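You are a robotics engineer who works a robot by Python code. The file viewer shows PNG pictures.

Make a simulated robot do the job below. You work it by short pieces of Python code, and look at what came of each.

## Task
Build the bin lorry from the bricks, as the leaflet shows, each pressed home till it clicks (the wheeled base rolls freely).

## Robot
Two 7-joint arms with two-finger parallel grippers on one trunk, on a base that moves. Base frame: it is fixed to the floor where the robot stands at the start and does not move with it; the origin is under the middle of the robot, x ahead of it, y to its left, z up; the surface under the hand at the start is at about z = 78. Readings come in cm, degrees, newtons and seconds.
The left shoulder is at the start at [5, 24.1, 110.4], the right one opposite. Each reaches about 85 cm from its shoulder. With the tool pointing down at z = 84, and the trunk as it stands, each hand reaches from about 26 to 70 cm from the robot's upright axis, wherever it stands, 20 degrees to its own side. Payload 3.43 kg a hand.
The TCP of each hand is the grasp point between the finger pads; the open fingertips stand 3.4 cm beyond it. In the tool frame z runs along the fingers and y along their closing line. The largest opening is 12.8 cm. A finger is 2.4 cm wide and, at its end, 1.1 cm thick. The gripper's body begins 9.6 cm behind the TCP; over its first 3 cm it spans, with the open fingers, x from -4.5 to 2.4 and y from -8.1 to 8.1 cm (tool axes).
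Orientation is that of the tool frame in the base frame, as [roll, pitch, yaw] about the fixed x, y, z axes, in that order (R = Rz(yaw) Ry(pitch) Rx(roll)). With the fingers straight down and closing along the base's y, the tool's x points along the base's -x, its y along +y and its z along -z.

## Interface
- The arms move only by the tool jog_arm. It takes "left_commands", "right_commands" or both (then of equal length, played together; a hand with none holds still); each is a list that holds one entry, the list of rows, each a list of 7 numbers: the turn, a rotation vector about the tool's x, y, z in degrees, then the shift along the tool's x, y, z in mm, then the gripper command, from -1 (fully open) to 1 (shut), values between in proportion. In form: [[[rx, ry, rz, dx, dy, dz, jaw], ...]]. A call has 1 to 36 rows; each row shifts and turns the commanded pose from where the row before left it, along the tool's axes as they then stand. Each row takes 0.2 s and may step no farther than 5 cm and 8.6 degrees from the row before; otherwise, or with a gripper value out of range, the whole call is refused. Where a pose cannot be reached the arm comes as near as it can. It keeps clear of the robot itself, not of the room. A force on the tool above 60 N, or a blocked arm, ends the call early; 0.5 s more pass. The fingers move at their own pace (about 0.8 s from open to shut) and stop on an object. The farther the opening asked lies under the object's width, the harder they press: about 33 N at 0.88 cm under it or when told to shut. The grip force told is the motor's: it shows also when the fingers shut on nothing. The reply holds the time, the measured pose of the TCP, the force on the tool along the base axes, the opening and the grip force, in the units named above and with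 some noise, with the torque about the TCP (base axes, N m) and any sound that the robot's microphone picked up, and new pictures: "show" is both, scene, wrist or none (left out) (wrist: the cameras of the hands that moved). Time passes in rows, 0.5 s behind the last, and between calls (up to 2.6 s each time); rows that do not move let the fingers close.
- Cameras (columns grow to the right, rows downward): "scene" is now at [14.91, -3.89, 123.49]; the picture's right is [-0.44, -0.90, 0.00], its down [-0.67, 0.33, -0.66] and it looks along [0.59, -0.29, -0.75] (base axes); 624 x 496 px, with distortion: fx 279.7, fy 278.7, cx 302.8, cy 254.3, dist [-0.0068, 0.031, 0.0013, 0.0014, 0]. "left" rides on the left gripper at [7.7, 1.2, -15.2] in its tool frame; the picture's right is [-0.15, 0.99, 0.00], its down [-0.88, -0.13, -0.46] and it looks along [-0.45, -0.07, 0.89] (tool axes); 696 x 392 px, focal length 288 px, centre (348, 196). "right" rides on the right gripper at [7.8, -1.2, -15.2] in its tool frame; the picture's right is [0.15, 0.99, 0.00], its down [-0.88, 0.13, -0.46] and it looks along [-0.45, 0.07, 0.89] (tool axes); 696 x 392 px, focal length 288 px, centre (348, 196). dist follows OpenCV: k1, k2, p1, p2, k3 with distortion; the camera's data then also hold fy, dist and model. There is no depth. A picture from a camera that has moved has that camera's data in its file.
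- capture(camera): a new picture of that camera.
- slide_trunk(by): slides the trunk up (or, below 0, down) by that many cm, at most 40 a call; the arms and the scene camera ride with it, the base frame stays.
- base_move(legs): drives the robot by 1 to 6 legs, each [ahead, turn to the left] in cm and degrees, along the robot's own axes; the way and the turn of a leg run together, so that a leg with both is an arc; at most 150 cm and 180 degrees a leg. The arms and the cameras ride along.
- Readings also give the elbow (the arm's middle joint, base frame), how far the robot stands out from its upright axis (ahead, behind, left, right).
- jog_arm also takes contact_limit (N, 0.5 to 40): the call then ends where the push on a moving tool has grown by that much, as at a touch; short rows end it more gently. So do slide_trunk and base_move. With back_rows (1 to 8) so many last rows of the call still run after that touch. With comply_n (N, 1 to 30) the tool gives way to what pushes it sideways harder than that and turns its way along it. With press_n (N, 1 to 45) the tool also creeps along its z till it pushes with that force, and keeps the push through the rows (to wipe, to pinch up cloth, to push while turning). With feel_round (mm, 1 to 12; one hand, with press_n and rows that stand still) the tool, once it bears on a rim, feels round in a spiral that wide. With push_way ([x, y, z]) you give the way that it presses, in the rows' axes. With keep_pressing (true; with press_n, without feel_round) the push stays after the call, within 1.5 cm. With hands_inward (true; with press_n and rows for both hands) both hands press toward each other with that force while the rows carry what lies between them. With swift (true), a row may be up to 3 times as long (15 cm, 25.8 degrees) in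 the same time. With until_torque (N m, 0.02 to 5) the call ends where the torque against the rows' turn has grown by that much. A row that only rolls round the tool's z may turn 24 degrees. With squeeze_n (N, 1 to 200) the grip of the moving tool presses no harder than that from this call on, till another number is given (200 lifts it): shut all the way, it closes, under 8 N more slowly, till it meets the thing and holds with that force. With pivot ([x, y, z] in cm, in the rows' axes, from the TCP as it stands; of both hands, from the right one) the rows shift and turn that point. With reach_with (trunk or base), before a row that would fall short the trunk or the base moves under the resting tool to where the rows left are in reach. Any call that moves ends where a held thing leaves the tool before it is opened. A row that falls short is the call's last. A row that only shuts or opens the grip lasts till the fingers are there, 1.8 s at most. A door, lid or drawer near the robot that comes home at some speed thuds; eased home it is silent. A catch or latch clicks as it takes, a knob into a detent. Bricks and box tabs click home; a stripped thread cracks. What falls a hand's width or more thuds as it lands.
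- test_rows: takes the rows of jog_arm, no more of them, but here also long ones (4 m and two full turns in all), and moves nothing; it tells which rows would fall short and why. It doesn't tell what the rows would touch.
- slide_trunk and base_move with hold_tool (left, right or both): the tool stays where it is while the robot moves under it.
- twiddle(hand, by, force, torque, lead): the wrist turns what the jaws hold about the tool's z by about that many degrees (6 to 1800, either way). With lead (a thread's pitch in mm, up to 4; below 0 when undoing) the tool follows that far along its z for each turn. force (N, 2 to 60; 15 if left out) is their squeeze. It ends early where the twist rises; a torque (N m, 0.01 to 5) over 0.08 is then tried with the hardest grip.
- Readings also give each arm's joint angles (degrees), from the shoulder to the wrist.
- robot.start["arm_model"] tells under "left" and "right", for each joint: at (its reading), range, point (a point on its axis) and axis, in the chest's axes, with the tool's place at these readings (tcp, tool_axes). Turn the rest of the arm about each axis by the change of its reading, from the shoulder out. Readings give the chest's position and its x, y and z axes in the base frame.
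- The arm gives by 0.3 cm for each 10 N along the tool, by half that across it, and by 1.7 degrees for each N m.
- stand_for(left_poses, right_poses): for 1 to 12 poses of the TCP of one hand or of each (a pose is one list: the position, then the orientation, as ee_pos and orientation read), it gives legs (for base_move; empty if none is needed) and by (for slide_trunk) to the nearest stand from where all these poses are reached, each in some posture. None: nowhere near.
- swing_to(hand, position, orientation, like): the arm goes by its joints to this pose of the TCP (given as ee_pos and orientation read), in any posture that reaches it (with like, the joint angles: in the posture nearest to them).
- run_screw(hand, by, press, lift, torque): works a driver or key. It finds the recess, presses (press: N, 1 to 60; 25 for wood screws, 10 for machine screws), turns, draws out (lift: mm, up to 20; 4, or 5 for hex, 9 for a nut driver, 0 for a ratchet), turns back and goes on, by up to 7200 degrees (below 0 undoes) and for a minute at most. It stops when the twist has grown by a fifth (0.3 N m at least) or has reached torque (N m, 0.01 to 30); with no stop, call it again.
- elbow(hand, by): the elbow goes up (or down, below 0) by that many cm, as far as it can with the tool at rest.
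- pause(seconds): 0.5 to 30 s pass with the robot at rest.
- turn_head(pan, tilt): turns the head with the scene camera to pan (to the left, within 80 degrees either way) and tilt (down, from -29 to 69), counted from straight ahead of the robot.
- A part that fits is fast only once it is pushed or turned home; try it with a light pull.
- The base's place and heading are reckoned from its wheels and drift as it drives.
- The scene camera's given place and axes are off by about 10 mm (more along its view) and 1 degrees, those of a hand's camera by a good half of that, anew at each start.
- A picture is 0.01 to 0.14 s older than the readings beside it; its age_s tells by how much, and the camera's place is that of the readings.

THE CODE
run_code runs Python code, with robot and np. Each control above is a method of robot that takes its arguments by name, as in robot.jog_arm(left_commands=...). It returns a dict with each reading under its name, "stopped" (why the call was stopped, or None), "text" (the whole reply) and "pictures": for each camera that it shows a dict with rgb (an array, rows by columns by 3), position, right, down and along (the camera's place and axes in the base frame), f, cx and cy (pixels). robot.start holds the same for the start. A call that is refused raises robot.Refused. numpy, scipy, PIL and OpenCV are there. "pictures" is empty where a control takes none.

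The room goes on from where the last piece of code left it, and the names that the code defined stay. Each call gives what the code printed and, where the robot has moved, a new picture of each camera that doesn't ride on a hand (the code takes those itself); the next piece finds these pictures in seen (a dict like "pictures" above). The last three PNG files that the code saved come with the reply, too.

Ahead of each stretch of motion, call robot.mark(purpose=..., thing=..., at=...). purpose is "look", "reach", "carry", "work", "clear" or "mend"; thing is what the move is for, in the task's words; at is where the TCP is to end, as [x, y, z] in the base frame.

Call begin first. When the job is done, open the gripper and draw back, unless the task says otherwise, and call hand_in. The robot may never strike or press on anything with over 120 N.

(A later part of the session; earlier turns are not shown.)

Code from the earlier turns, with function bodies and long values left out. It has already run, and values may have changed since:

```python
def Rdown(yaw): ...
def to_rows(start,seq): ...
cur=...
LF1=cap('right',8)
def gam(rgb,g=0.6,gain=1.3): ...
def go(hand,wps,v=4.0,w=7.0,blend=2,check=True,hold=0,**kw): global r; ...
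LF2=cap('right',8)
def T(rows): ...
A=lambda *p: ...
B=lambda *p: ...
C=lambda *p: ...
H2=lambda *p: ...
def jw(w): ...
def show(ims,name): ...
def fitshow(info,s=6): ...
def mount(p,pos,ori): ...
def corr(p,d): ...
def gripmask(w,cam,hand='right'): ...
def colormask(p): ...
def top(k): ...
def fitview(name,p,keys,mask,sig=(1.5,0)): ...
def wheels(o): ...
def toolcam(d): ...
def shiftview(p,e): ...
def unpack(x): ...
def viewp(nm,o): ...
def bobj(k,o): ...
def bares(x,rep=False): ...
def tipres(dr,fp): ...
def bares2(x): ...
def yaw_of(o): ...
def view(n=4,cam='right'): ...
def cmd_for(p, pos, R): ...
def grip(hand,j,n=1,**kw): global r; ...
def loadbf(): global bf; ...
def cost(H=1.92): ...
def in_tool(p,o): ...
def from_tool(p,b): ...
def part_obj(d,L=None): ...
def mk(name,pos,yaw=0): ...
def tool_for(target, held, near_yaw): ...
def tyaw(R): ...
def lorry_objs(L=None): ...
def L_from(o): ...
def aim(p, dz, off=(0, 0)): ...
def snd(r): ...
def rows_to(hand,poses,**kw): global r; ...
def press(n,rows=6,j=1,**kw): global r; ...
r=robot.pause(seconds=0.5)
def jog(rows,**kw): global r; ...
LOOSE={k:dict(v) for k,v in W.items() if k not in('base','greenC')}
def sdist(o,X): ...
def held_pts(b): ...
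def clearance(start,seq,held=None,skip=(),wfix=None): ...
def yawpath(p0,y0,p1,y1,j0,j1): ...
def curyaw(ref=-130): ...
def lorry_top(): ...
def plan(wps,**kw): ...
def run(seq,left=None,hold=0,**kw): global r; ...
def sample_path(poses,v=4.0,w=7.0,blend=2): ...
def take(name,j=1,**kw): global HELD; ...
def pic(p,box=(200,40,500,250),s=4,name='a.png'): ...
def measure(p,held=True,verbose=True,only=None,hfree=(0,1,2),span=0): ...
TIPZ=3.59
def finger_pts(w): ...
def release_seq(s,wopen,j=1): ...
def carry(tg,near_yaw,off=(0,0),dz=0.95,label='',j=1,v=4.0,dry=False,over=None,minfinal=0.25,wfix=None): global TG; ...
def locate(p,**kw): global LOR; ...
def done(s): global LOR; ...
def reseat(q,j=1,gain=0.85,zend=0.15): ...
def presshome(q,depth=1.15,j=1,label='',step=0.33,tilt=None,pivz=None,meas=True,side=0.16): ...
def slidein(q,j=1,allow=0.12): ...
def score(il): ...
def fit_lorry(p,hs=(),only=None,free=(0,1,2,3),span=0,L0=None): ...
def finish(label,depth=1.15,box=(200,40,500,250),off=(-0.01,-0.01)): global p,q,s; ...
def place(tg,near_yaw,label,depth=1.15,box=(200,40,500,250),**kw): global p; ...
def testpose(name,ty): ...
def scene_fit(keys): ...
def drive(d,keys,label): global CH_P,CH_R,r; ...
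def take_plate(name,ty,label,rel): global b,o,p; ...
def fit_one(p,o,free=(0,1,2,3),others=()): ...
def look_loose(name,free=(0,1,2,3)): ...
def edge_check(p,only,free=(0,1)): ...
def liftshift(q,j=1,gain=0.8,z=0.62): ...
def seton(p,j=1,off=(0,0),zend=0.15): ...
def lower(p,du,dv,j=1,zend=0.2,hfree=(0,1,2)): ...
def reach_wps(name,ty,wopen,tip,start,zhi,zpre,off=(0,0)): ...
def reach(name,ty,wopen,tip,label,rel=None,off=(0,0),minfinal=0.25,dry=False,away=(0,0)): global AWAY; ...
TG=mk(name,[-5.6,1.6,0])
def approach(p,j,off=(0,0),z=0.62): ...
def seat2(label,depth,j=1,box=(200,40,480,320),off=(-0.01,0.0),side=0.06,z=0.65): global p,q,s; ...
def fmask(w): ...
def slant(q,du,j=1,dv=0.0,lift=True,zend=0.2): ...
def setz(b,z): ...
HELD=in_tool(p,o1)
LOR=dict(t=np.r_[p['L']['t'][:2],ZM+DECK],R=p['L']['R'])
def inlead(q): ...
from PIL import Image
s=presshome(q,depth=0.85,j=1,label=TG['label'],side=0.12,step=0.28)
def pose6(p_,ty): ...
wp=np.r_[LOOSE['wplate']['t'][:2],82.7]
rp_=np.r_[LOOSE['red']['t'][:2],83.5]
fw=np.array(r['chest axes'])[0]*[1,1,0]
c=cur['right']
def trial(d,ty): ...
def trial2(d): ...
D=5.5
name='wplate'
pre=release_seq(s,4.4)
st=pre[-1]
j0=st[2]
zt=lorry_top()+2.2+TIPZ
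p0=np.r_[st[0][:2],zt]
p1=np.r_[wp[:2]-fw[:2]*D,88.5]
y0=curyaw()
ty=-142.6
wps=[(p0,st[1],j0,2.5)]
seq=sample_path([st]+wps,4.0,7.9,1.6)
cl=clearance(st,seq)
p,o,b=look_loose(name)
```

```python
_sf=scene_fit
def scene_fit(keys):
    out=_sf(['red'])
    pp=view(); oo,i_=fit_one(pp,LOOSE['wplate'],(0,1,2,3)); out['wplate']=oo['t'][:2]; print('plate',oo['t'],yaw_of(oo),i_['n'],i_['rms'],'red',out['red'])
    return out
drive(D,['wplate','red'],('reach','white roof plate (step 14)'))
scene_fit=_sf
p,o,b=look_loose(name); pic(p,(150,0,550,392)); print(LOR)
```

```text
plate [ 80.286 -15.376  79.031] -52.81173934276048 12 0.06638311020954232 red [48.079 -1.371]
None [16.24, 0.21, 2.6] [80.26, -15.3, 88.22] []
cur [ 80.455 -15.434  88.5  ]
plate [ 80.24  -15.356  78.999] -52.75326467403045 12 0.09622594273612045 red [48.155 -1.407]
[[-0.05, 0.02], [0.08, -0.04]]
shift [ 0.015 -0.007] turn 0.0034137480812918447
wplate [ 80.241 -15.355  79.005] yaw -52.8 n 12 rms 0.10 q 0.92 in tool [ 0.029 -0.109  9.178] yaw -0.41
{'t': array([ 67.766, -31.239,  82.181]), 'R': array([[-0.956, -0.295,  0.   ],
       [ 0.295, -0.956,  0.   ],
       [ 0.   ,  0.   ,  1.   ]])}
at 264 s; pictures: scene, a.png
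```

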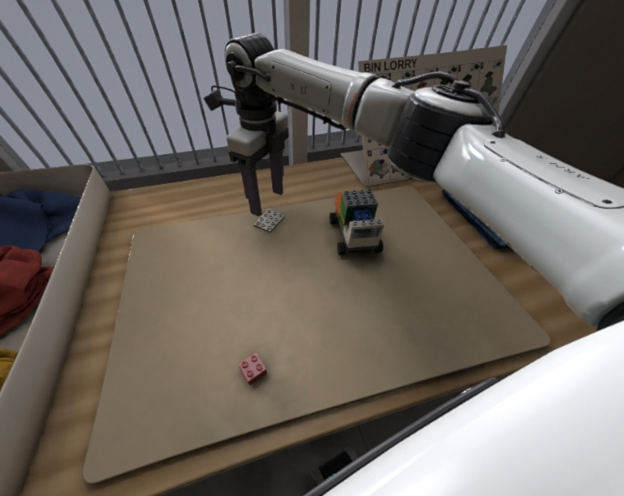

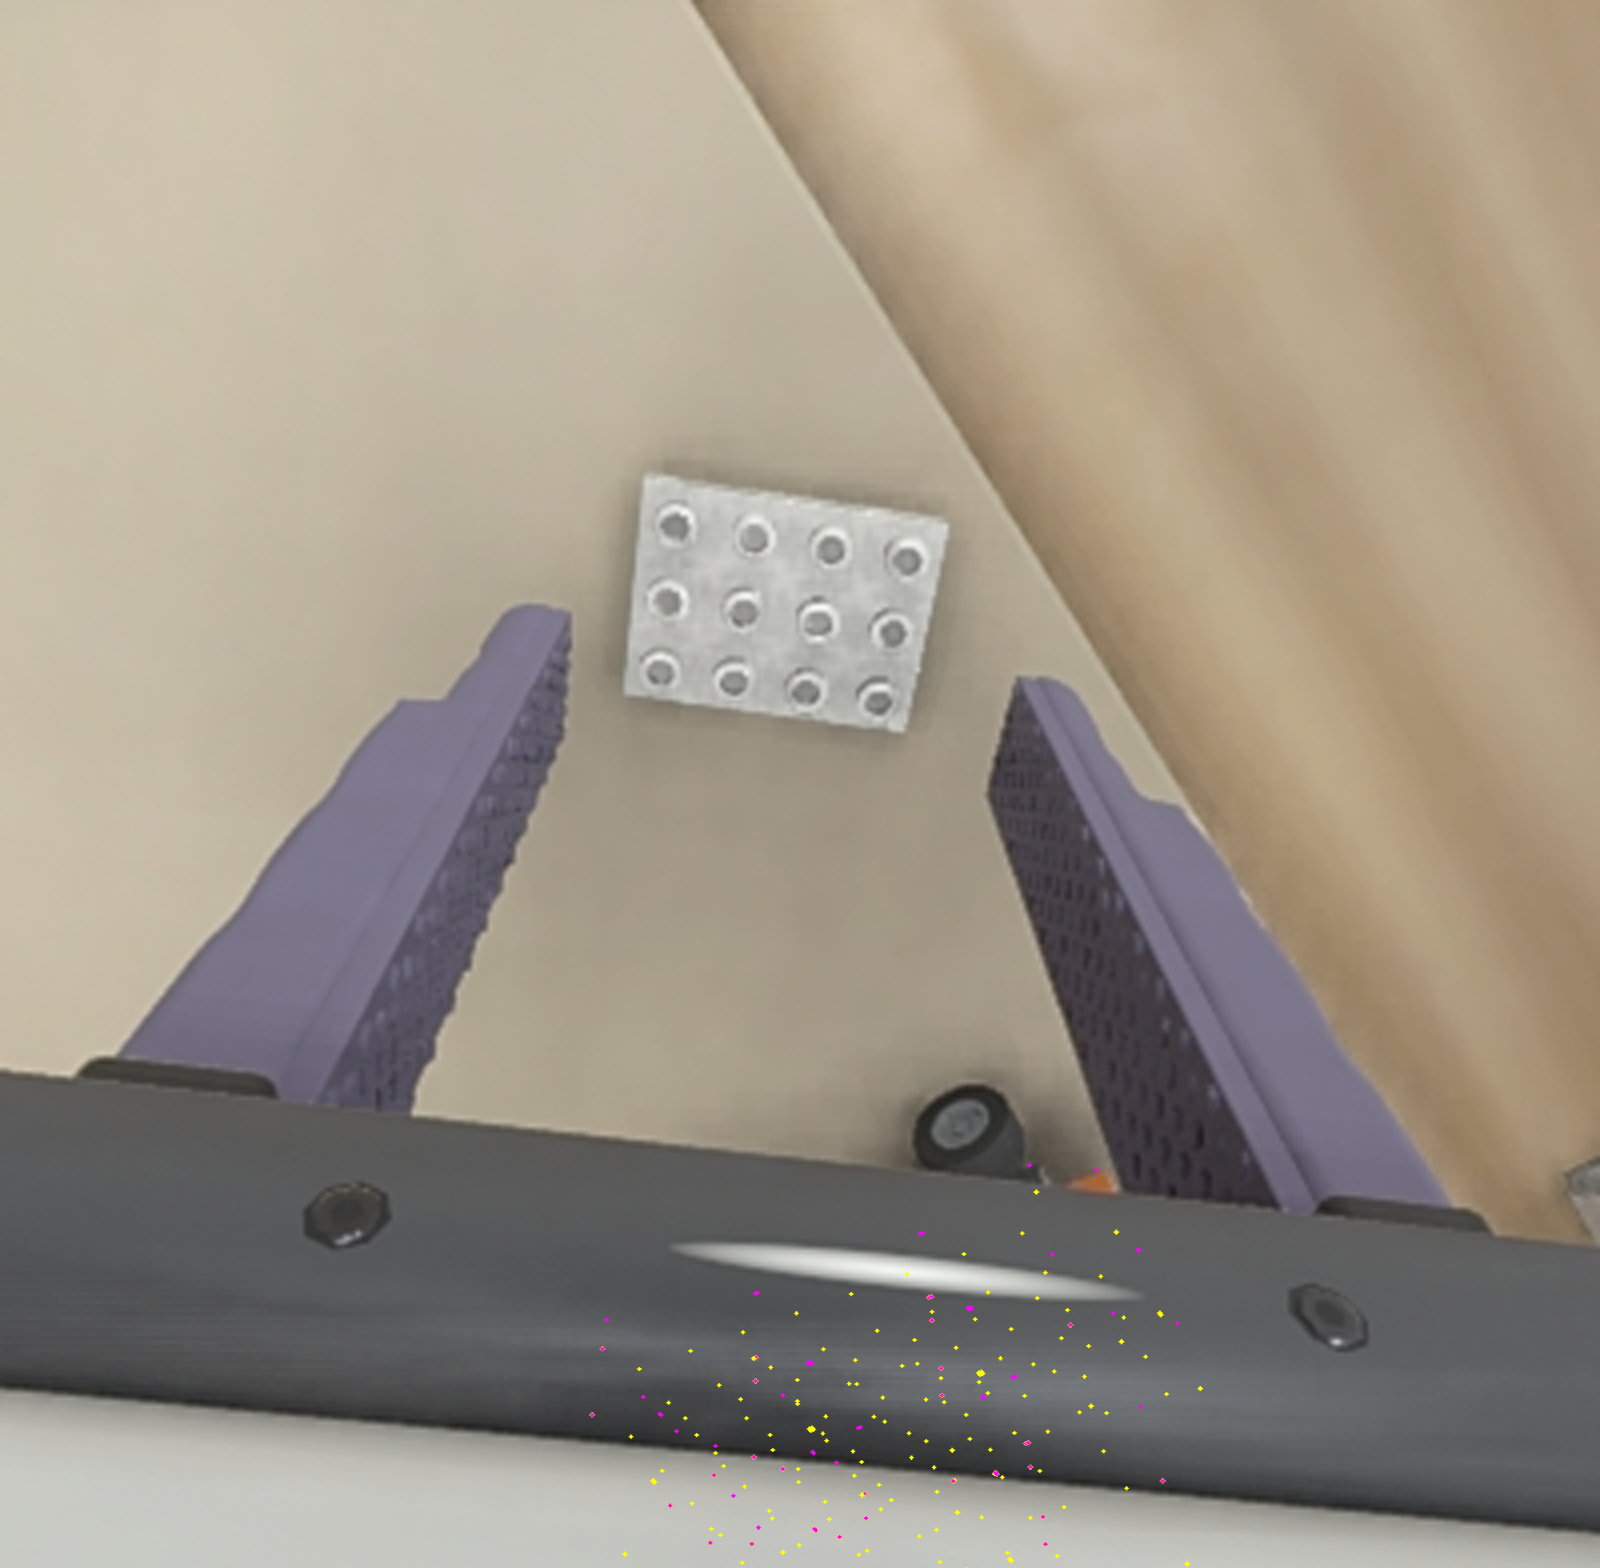

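```python
c=cur['right']; want=np.array([0.2,0.02,3.72]); d=p['Rt']@(b['t']-want); d[2]=-(b['t'][2]-want[2])
tp=c[0]+d; print(d,tp)
seq=plan([(tp+[0,0,1.8],c[1],c[2],3.0),(tp,c[1],c[2],1.3)]); print(clearance(c,seq))
robot.mark(purpose='reach',thing='white roof plate (step 14)',at=tp.tolist()); run(seq)
p,o,b=look_loose(name); pic(p,(200,40,480,320))
```

```text
[-0.204 -0.022 -5.458] [ 80.251 -15.456  83.042]
[(4.15, 'wplate'), (2.33, 'wplate'), (0.73, 'wplate'), (0.46, 'wplate'), (0.47, 'wplate')]
rows 5 t 265.5 stopped None pos [80.04, -15.46, 82.73] err [-0.21 -0.   -0.31] [-0.3 -0.1 -0.4] F [-0.1, 0.5, 0.7] w 7.51 0.0 q [82.3, 15.1, -80.6, 42.1, -100.8, 89.4, -7.7] []
wplate [ 80.279 -15.364  79.042] yaw -52.8 n 12 rms 0.08 q 0.90 in tool [0.25  0.005 3.688] yaw -0.36
at 266 s; pictures: scene, a.png
```

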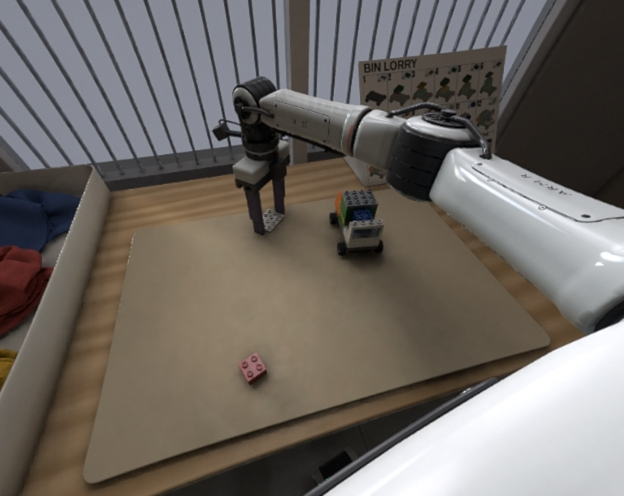

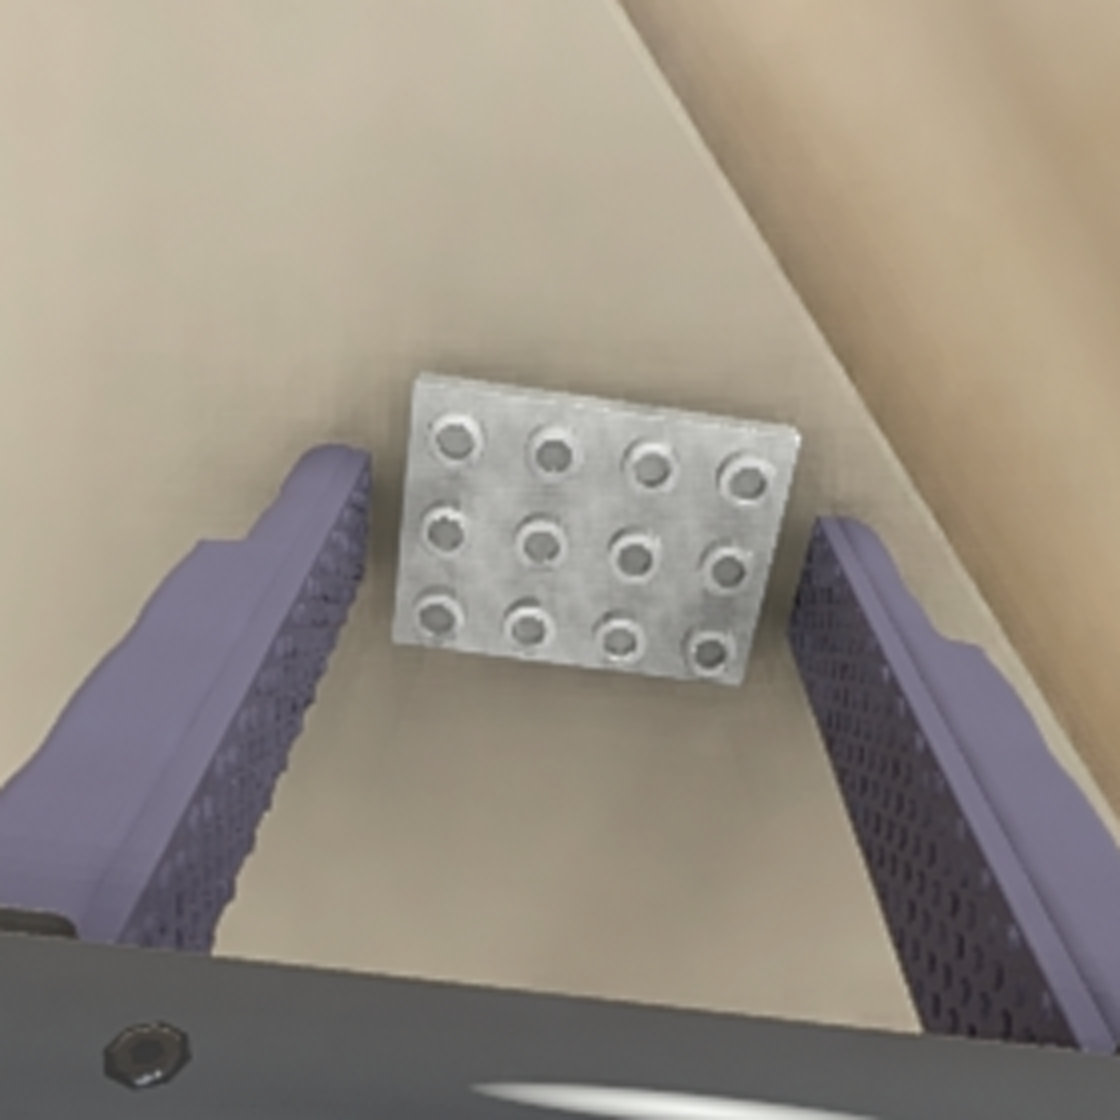

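```python
p=take(name); print(HELD['t'])
assert r['right_gripper_width']>6.0
p=carry(mk(name,[4.0,0,5.76],90),-197,off=(0.6,0),over=(0.45,0),dz=1.35,label='white roof plate (step 14)')
pic(p,(200,0,500,320))
```

```text
grip 266.7 None [79.9, -15.41, 82.73] F [0.5, -1.5, -0.7] w 6.26 32.6 []
wplate [ 80.234 -15.179  78.958] yaw -52.8 n 12 rms 0.09 q 0.89 in tool [0.245 0.018 3.689] yaw -0.31
[0.245 0.018 3.689]
extra 0 rows 14 travel (1.41, 'gplate') start [(10.59, 'wheel'), (10.59, 'wheel')] end [(1.41, 'gplate'), (1.48, 'gplate'), (1.42, 'gplate'), (1.19, 'gplate'), (0.72, 'gplate'), (0.64, 'gplate')]
rows 15 t 270.0 stopped None pos [62.78, -29.67, 92.63] err [-0.36  0.12 -0.35] [-0.5  0.1 -0.4] F [-1.0, 0.0, 0.2] w 6.26 33.0 q [87.2, 60.8, -76.6, 103.0, -89.1, 101.4, 62.7] []
held n 12 rms 0.07 in tool [0.244 0.011 3.689] (was [0.245 0.018 3.689] )
starts [(0, 4.5, 0.18, 0.89), (1, 1.4, 0.35, 0.86), (2, 3.3, 0.24, 0.89), (3, -2.4, 0.75, 0.47), (4, 4.5, 0.17, 0.91), (5, -1.4, 0.91, 0.49), (6, -1.5, 0.94, 0.47), (7, 5.2, 0.16, 0.9)]
lorry moved [-0.186  0.099  0.017] n 17 rms 0.16 sd [0.002 0.002 0.042 0.014] at [ 67.915 -31.388  82.198] yaw 162.74
held - seat (lorry frame) [ 1.275 -0.039  1.034] yaw -0.27
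at 270 s; pictures: scene, a.png
```

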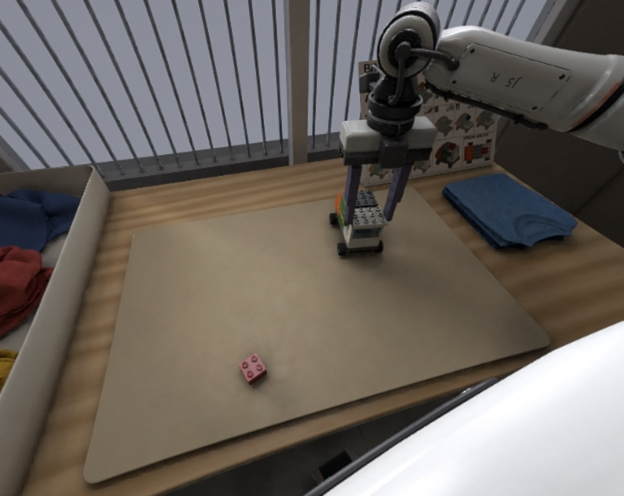

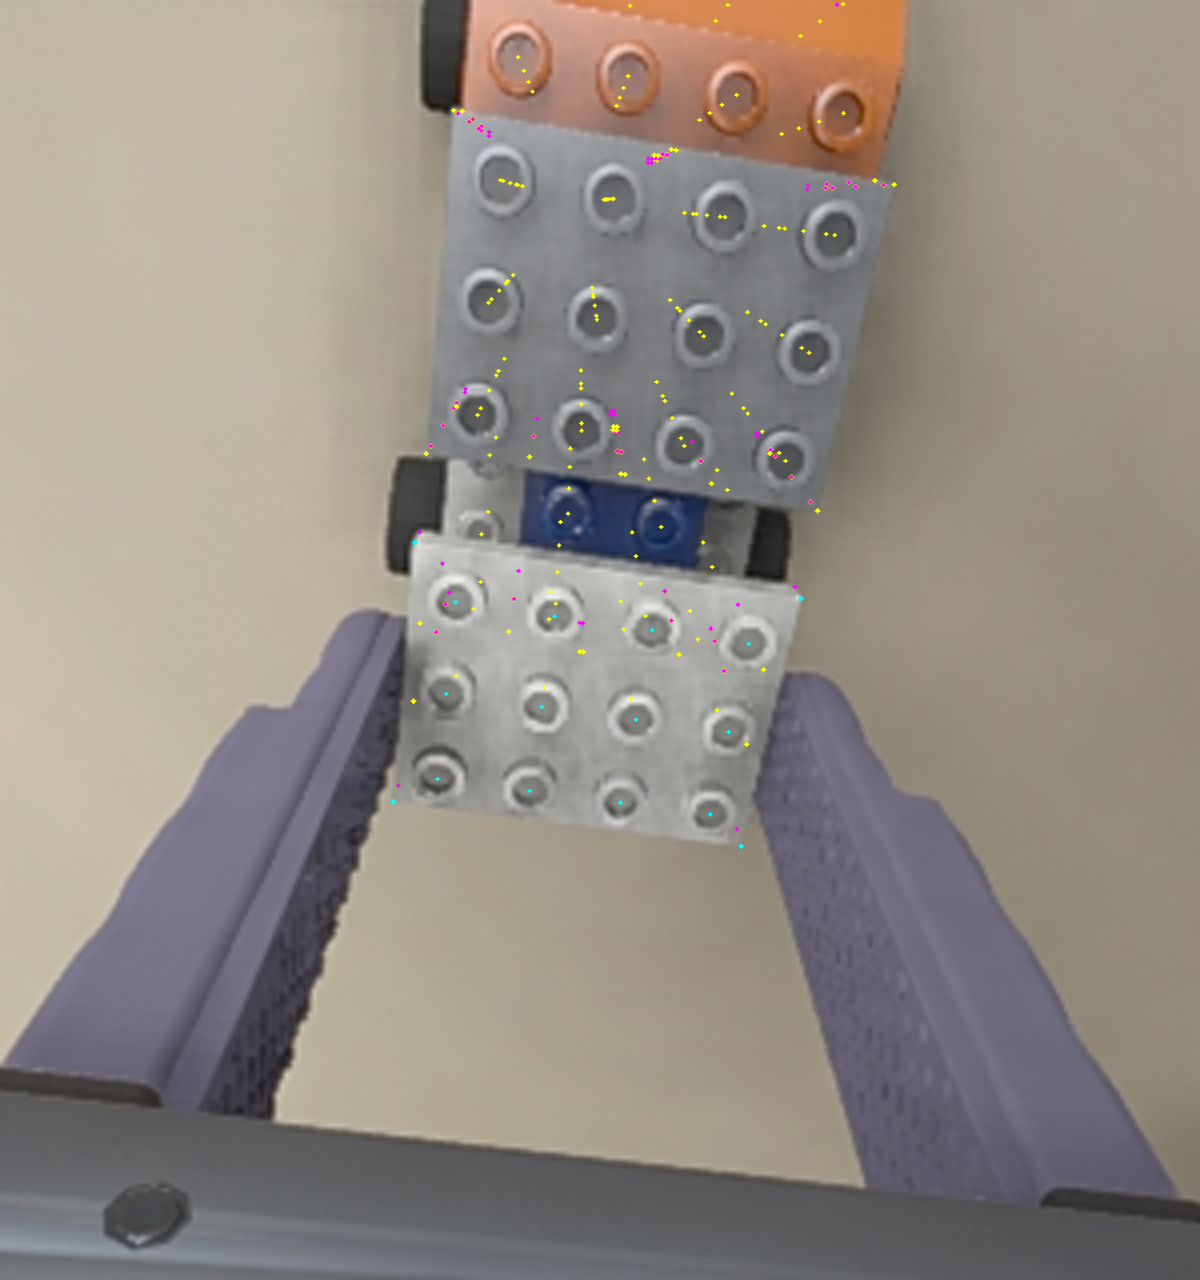

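```python
p=approach(p,1,off=(0.02,0.0),z=0.7); pic(p,(200,0,500,320))
```

```text
t 271.1 stopped None pos [64.05, -29.99, 92.39] [179.5, -0.1, -17.9] F [0.4, -0.2, -0.4] M [-0.02, 0.01, 0.0] w 6.26 []
held n 12 rms 0.06 in tool [0.244 0.011 3.689] (was [0.245 0.018 3.689] )
starts [(0, 6.5, 0.11, 0.91)]
lorry moved [-0.058  0.053  0.093] n 16 rms 0.11 sd [0.002 0.002 0.042 0.013] at [ 67.954 -31.455  82.274] yaw 162.79
held - seat (lorry frame) [-0.036 -0.027  0.732] yaw -0.18
at 271 s; pictures: scene, a.png
```

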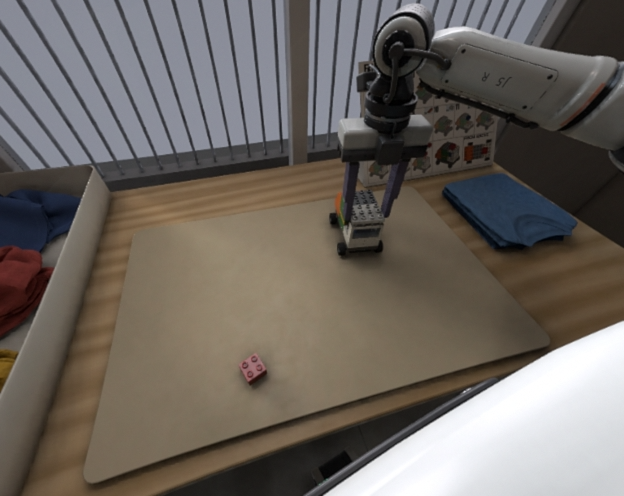

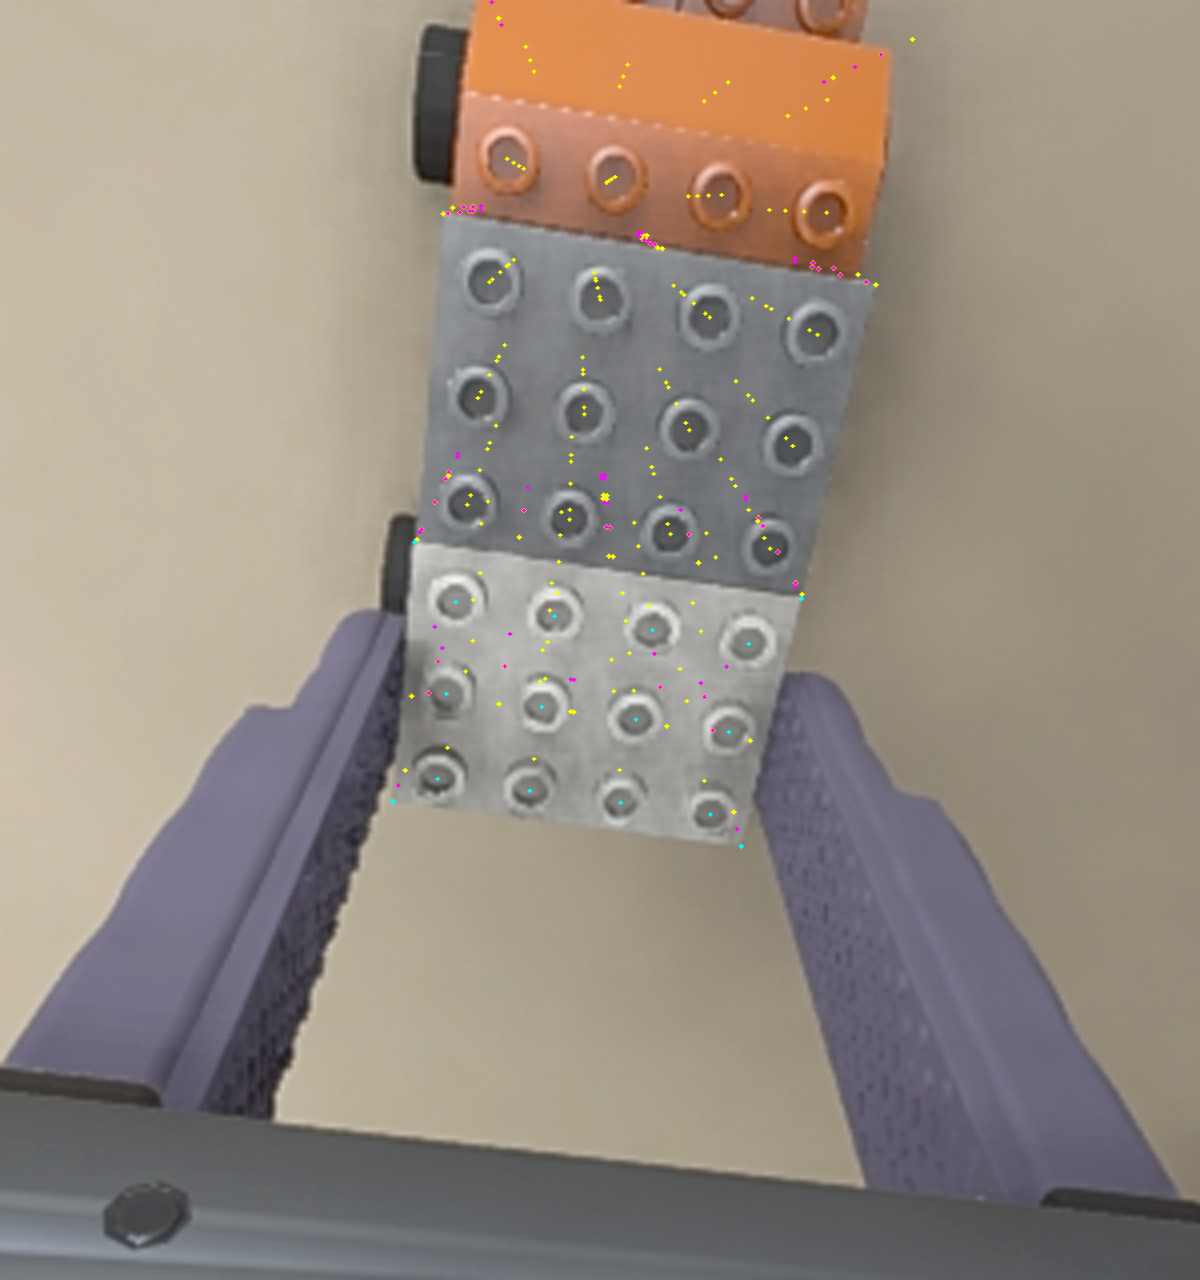

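```python
q=lower(p,0.015,0.022,1); pic(q,(200,0,500,320))
assert abs(q['e'][1])<0.05 and abs(q['e'][0])<0.07 and q['e'][2]<0.44
s=presshome(q,depth=1.4,j=1,label=TG['label'],side=0.12,step=0.3); pic(s,(200,0,500,320)); print('CLICK',s['click'])
```

```text
t 272.2 stopped None pos [63.91, -29.91, 92.07] [179.6, -0.1, -17.9] F [0.1, -0.1, 3.3] M [0.0, 0.04, 0.06] w 6.26 []
held n 12 rms 0.06 in tool [0.243 0.011 3.689] (was [0.245 0.018 3.689] )
starts [(0, 5.6, 0.15, 0.9)]
lorry moved [ 0.035 -0.094  0.075] n 16 rms 0.15 sd [0.003 0.002 0.043 0.014] at [ 67.91  -31.287  82.256] yaw 162.32
held - seat (lorry frame) [0.003 0.014 0.368] yaw 0.21
t 273.8 stopped None pos [64.06, -29.94, 91.7] [-179.8, -0.2, -17.8] F [0.0, 0.6, 28.1] M [-0.04, 0.03, 0.02] w 6.26 ['heard: click']
held n 12 rms 0.08 in tool [0.265 0.006 3.625] (was [0.245 0.018 3.689] )
starts [(0, 1.4, 0.29, 0.89), (1, 2.0, 0.25, 0.88), (2, 0.3, 0.7, 0.85), (3, -0.5, 0.21, 0.46), (4, 6.4, 0.11, 0.9)]
lorry moved [-0.288 -0.029  0.137] n 16 rms 0.11 sd [0.002 0.002 0.042 0.012] at [ 68.199 -31.446  82.318] yaw 162.32
held - seat (lorry frame) [-0.019  0.006  0.046] yaw 0.18
lean [ 0.116 -0.177  0.   ]
CLICK True
at 274 s; pictures: scene, a.png
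```

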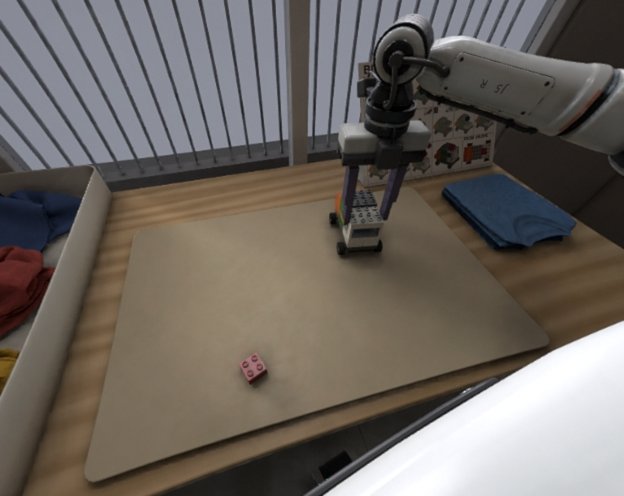

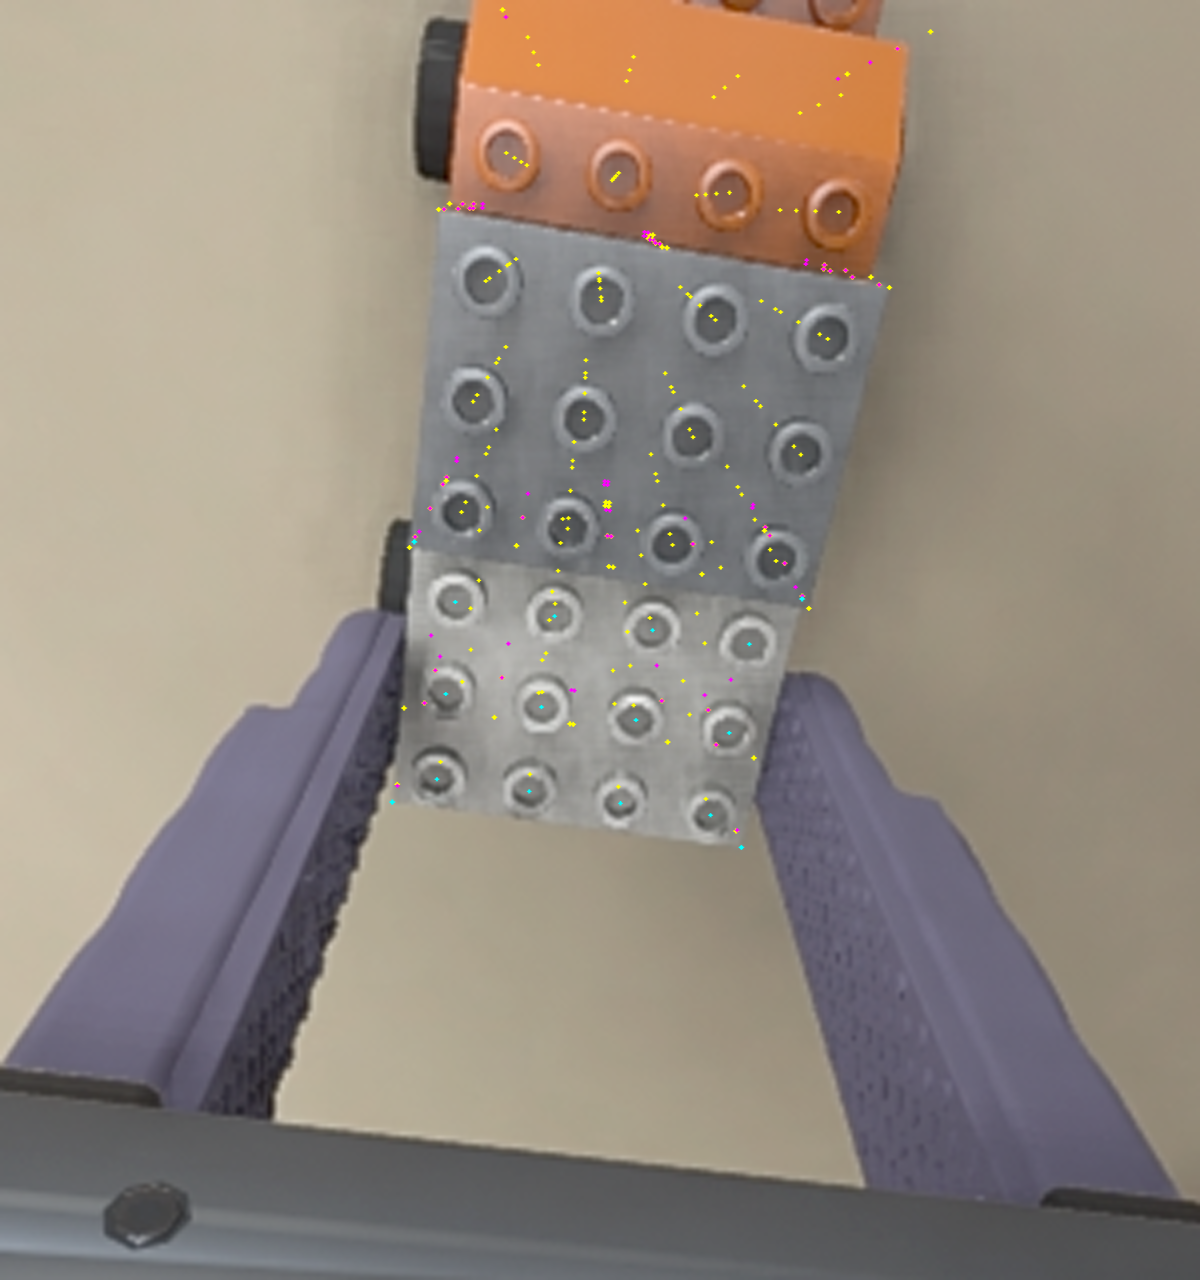

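```python
done(s)
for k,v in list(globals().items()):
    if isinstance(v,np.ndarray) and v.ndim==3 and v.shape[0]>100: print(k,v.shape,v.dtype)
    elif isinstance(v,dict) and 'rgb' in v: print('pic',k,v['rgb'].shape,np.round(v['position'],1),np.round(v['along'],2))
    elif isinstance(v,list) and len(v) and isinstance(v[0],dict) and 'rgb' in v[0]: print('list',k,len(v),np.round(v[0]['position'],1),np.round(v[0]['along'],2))
```

```text
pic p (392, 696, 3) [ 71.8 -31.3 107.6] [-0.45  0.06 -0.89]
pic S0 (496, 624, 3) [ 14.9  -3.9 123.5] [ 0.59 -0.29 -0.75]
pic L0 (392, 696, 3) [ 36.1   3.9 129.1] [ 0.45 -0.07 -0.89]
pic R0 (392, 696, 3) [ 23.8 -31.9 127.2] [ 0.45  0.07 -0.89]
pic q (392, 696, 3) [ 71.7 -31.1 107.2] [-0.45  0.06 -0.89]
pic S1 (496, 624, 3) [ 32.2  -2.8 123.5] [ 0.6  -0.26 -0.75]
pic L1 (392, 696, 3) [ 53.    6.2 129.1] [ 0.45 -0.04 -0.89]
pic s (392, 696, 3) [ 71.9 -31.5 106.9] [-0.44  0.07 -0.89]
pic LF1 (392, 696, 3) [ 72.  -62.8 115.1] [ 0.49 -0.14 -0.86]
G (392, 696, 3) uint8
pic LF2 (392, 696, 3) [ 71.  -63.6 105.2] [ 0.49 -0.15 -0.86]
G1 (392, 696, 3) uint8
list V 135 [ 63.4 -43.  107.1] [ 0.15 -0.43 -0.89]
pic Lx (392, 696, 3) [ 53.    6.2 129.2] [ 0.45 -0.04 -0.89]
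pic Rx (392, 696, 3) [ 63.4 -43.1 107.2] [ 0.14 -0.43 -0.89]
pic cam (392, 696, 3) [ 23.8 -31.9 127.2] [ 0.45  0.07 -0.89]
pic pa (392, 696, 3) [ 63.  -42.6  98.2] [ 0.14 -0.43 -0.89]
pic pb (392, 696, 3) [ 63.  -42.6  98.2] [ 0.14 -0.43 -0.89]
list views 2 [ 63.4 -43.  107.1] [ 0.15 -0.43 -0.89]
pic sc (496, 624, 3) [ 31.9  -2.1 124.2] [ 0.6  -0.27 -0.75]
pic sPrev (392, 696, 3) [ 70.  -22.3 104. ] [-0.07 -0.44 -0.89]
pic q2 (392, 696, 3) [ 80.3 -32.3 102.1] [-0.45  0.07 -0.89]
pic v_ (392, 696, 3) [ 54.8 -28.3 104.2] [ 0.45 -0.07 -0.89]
at 274 s; pictures: none, as the robot has not moved
```

```python
Image.fromarray(LF2['rgb']).resize((696*2,392*2),Image.BICUBIC).save('b.png')
Image.fromarray(LF1['rgb']).resize((696*2,392*2),Image.BICUBIC).save('c.png')
```

```text
at 274 s; pictures: b.png, c.png
```

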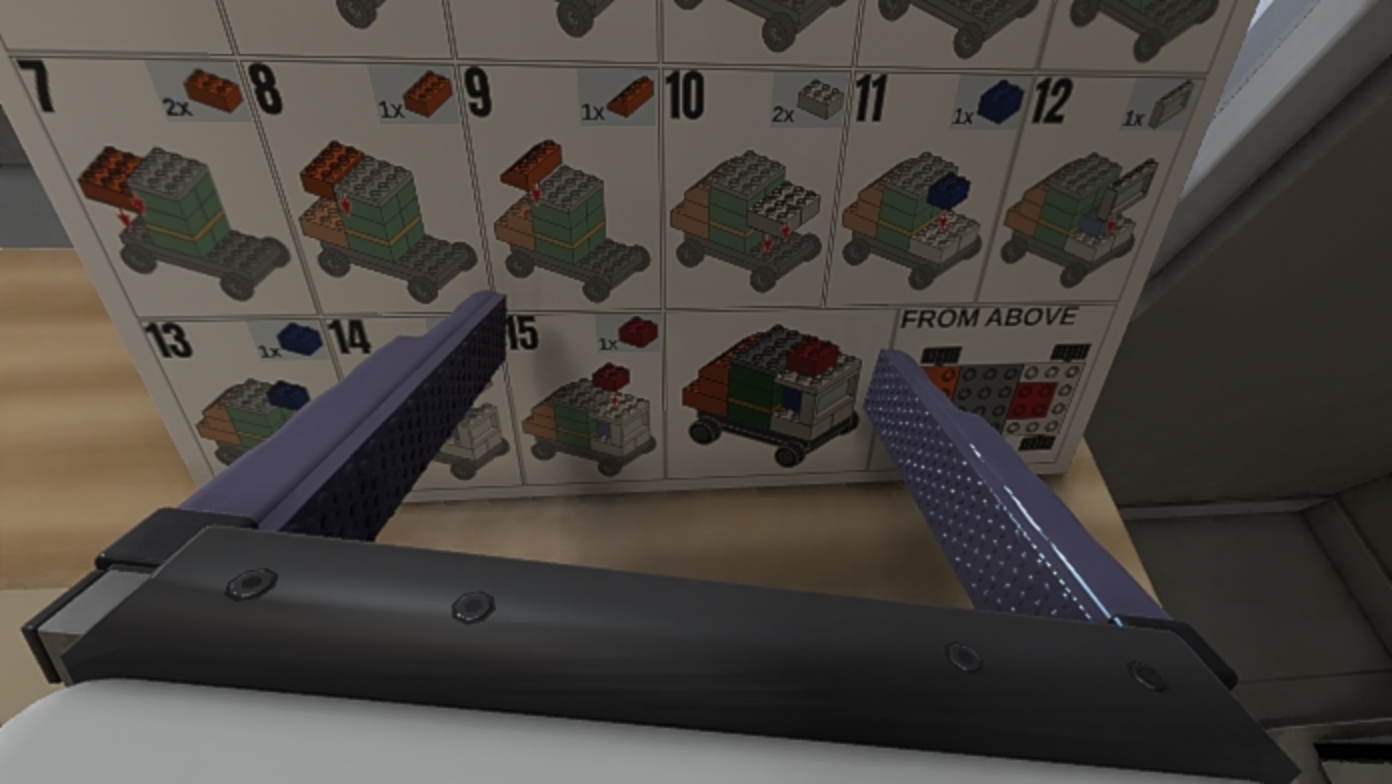

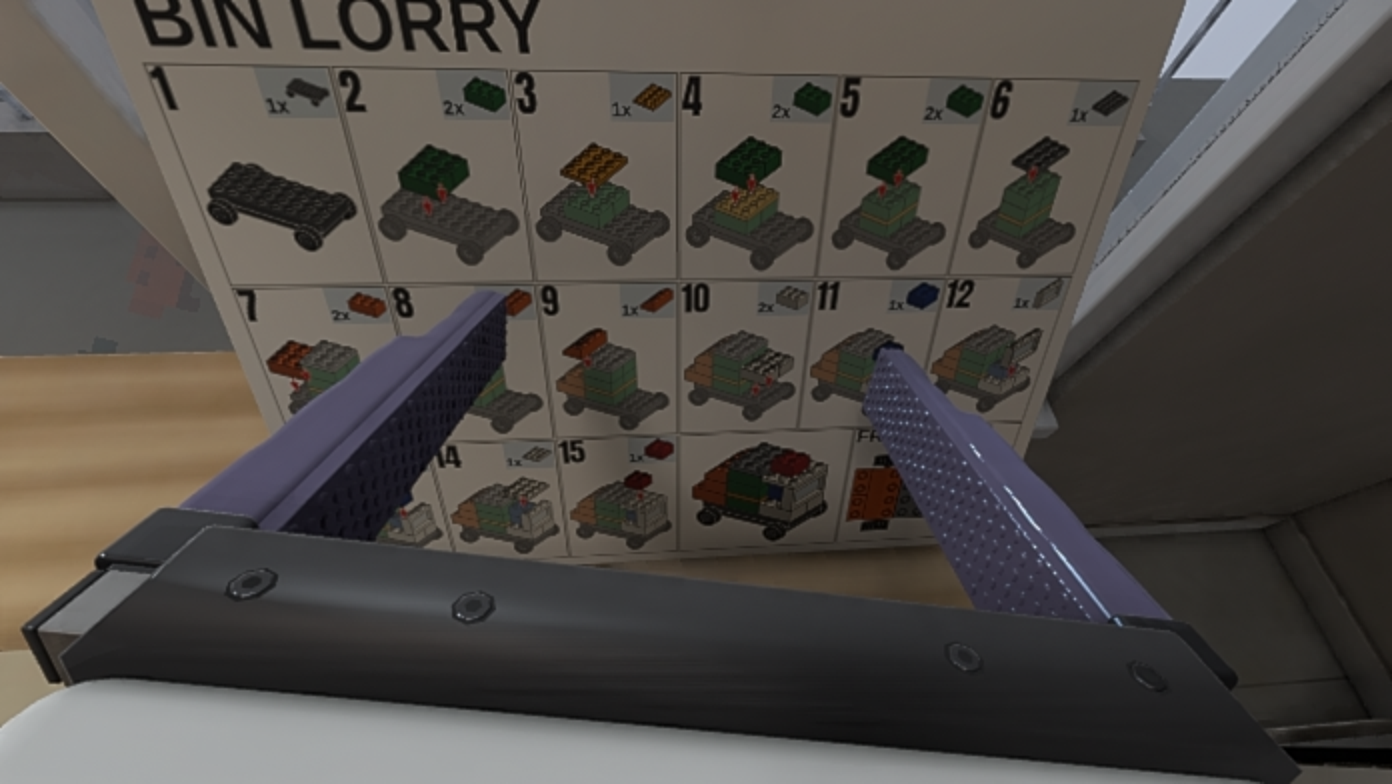

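```python
name='red'
p,o,b=reach(name,-167.7,4.7,1.2,'red 2x2 brick (step 15)',rel=release_seq(s,7.5))
pic(p,(200,40,480,320))
```

```text
extra 4 travel (0.93, 'wplate') start [(0.53, 'wplate'), (0.93, 'wplate'), (2.58, 'gplate'), (4.36, 'gplate'), (4.77, 'wplate')] end [(2.62, 'red'), (1.12, 'red'), (0.75, 'red'), (0.75, 'red')]
Traceback (most recent call last):
  File "code134", line 2, in <module>
    p,o,b=reach(name,-167.7,4.7,1.2,'red 2x2 brick (step 15)',rel=release_seq(s,7.5))
          ~~~~~^^^^^^^^^^^^^^^^^^^^^^^^^^^^^^^^^^^^^^^^^^^^^^^^^^^^^^^^^^^^^^^^^^^^^^
  File "code82", line 26, in reach
    assert min(trav)[0]>1.2 and min(cl[-4:])[0]>minfinal and min(cl[:5])[0]>0.1
           ^^^^^^^^^^^^^^^^^^^^^^^^^^^^^^^^^^^^^^^^^^^^^^^^^^^^^^^^^^^^^^^^^^^^
AssertionError
at 274 s; pictures: none, as the robot has not moved
```

```python
AWAY=np.zeros(3); pre=release_seq(s,7.5); st=pre[-1]
wps=reach_wps(name,-167.7,4.7,1.2,st,lorry_top()+2.2,4.5); seq=sample_path([st]+wps,4.0,7.5,1.6); cl=clearance(st,seq)
for s_,c_ in zip(seq,cl): print(s_[0].round(2),round(tyaw(s_[1]),1),c_)
assert min(c_[0] for s_,c_ in zip(seq,cl) if np.linalg.norm(s_[0][:2]-st[0][:2])>0.5 and np.linalg.norm(s_[0][:2]-seq[-1][0][:2])>0.4)>1.2 and min(cl)[0]>0.4
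robot.mark(purpose='clear',thing=TG['label'],at=seq[1][0].tolist()); run(pre+seq[:2])
robot.mark(purpose='reach',thing='red 2x2 brick (step 15)',at=seq[-1][0].tolist()); run(seq[2:])
p,o,b=look_loose(name); pic(p,(200,40,480,320))
```

```text
[ 64.31 -30.22  92.67] 162.8 (0.53, 'wplate')
[ 64.13 -29.91  94.56] 163.1 (0.82, 'wplate')
[ 62.95 -27.81  95.45] 165.3 (2.23, 'wplate')
[ 61.08 -24.48  95.36] 168.7 (2.77, 'wplate')
[ 59.2  -21.14  94.97] 172.1 (3.01, 'wplate')
[ 57.36 -17.87  94.16] 175.5 (4.62, 'wplate')
[ 55.57 -14.7   92.87] 178.7 (7.54, 'wplate')
[ 53.8  -11.54  91.49] -178.1 (8.61, 'red')
[52.02 -8.39 90.12] -174.8 (5.6, 'red')
[50.24 -5.23 88.74] -171.6 (3.8, 'red')
[48.68 -2.45 87.33] -168.8 (2.39, 'red')
[48.1  -1.42 85.75] -167.7 (1.11, 'red')
[48.1  -1.42 84.3 ] -167.7 (0.75, 'red')
[48.1  -1.42 83.77] -167.7 (0.75, 'red')
rows 5 t 275.6 stopped None pos [63.76, -29.62, 94.44] err [-0.37  0.29 -0.12] [-0.5 -0.2 -0.4] F [-0.6, 0.3, -0.5] w 7.46 0.1 q [88.5, 58.8, -75.2, 99.8, -88.8, 103.7, 60.9] []
rows 12 t 278.4 stopped None pos [48.11, -1.12, 83.32] err [ 0.01  0.3  -0.45] [-0.2 -0.  -0.5] F [0.2, -0.6, -0.4] w 4.76 0.1 q [79.5, 20.1, -88.3, 119.3, -99.5, 93.3, 89.8] []
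red [48.25  -1.541 79.072] yaw -77.9 n 4 rms 0.04 q 0.85 in tool [0.092 0.226 4.333] yaw -0.36
at 278 s; pictures: scene, a.png
```

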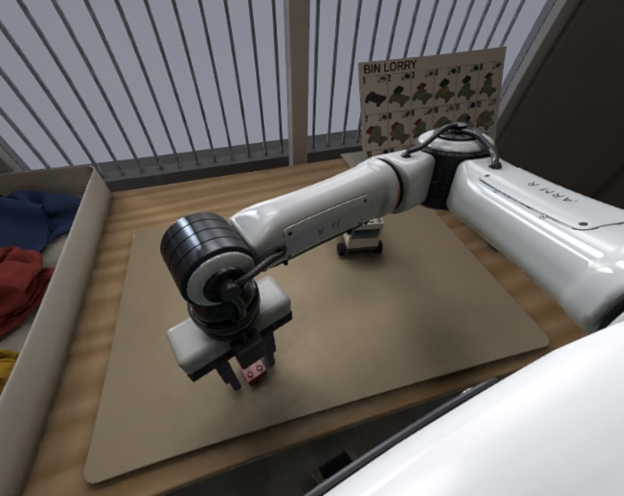

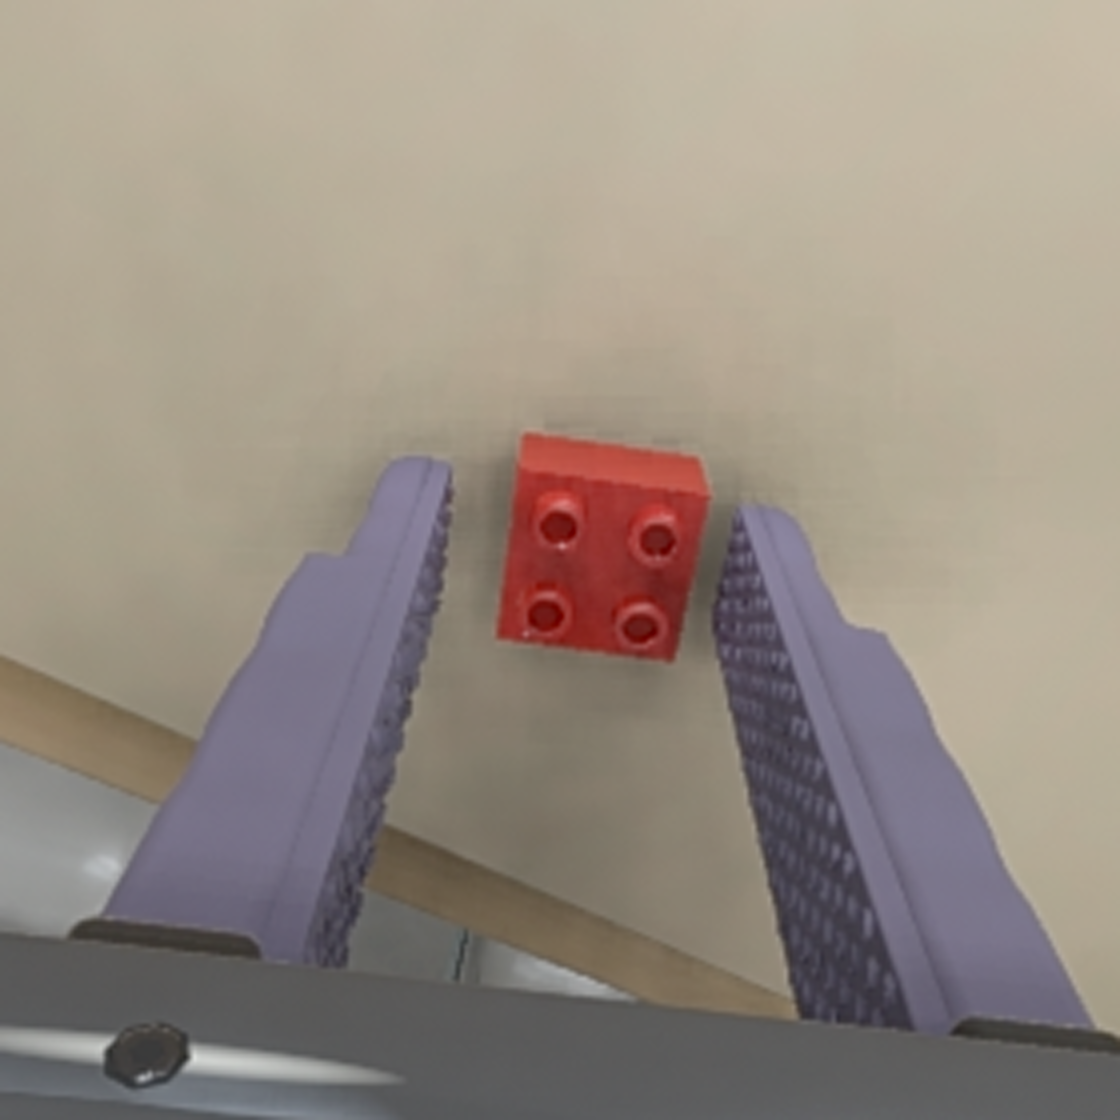

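```python
p=take(name); print(HELD['t'])
assert r['right_gripper_width']>2.9 and HELD['t'][2]>4.2
p=carry(mk(name,[3.2,0,6.4]),-197,off=(0.25,0),over=(0.2,0),dz=1.35,label='red 2x2 brick (step 15)')
pic(p,(200,0,500,320))
```

```text
grip 279.5 None [48.1, -1.11, 83.31] F [-0.4, -0.3, 0.1] w 3.03 33.1 []
red [48.236 -1.327 79.071] yaw -78.3 n 4 rms 0.04 q 0.89 in tool [0.13  0.023 4.321] yaw 0.01
[0.13  0.023 4.321]
extra 0 rows 13 travel (2.09, 'wplate') start [(99, ''), (99, '')] end [(5.61, 'wplate'), (2.62, 'wplate'), (2.09, 'wplate'), (1.76, 'gplate'), (0.71, 'gplate'), (0.39, 'gplate')]
rows 14 t 282.4 stopped None pos [64.23, -30.02, 93.95] err [-0.42  0.27 -0.3 ] [-0.6 -0.2 -0.5] F [-0.5, 0.2, 0.0] w 3.03 32.6 q [87.0, 58.7, -74.1, 98.6, -90.2, 103.6, 60.6] []
held n 4 rms 0.13 in tool [0.115 0.018 4.321] (was [0.13  0.023 4.321] )
starts [(0, 7.0, 0.12, 0.89)]
lorry moved [0.118 0.025 0.125] n 18 rms 0.12 sd [0.003 0.002 0.042 0.015] at [ 67.936 -31.388  82.306] yaw 162.49
held - seat (lorry frame) [0.484 0.052 0.971] yaw -0.45
at 282 s; pictures: scene, a.png
```

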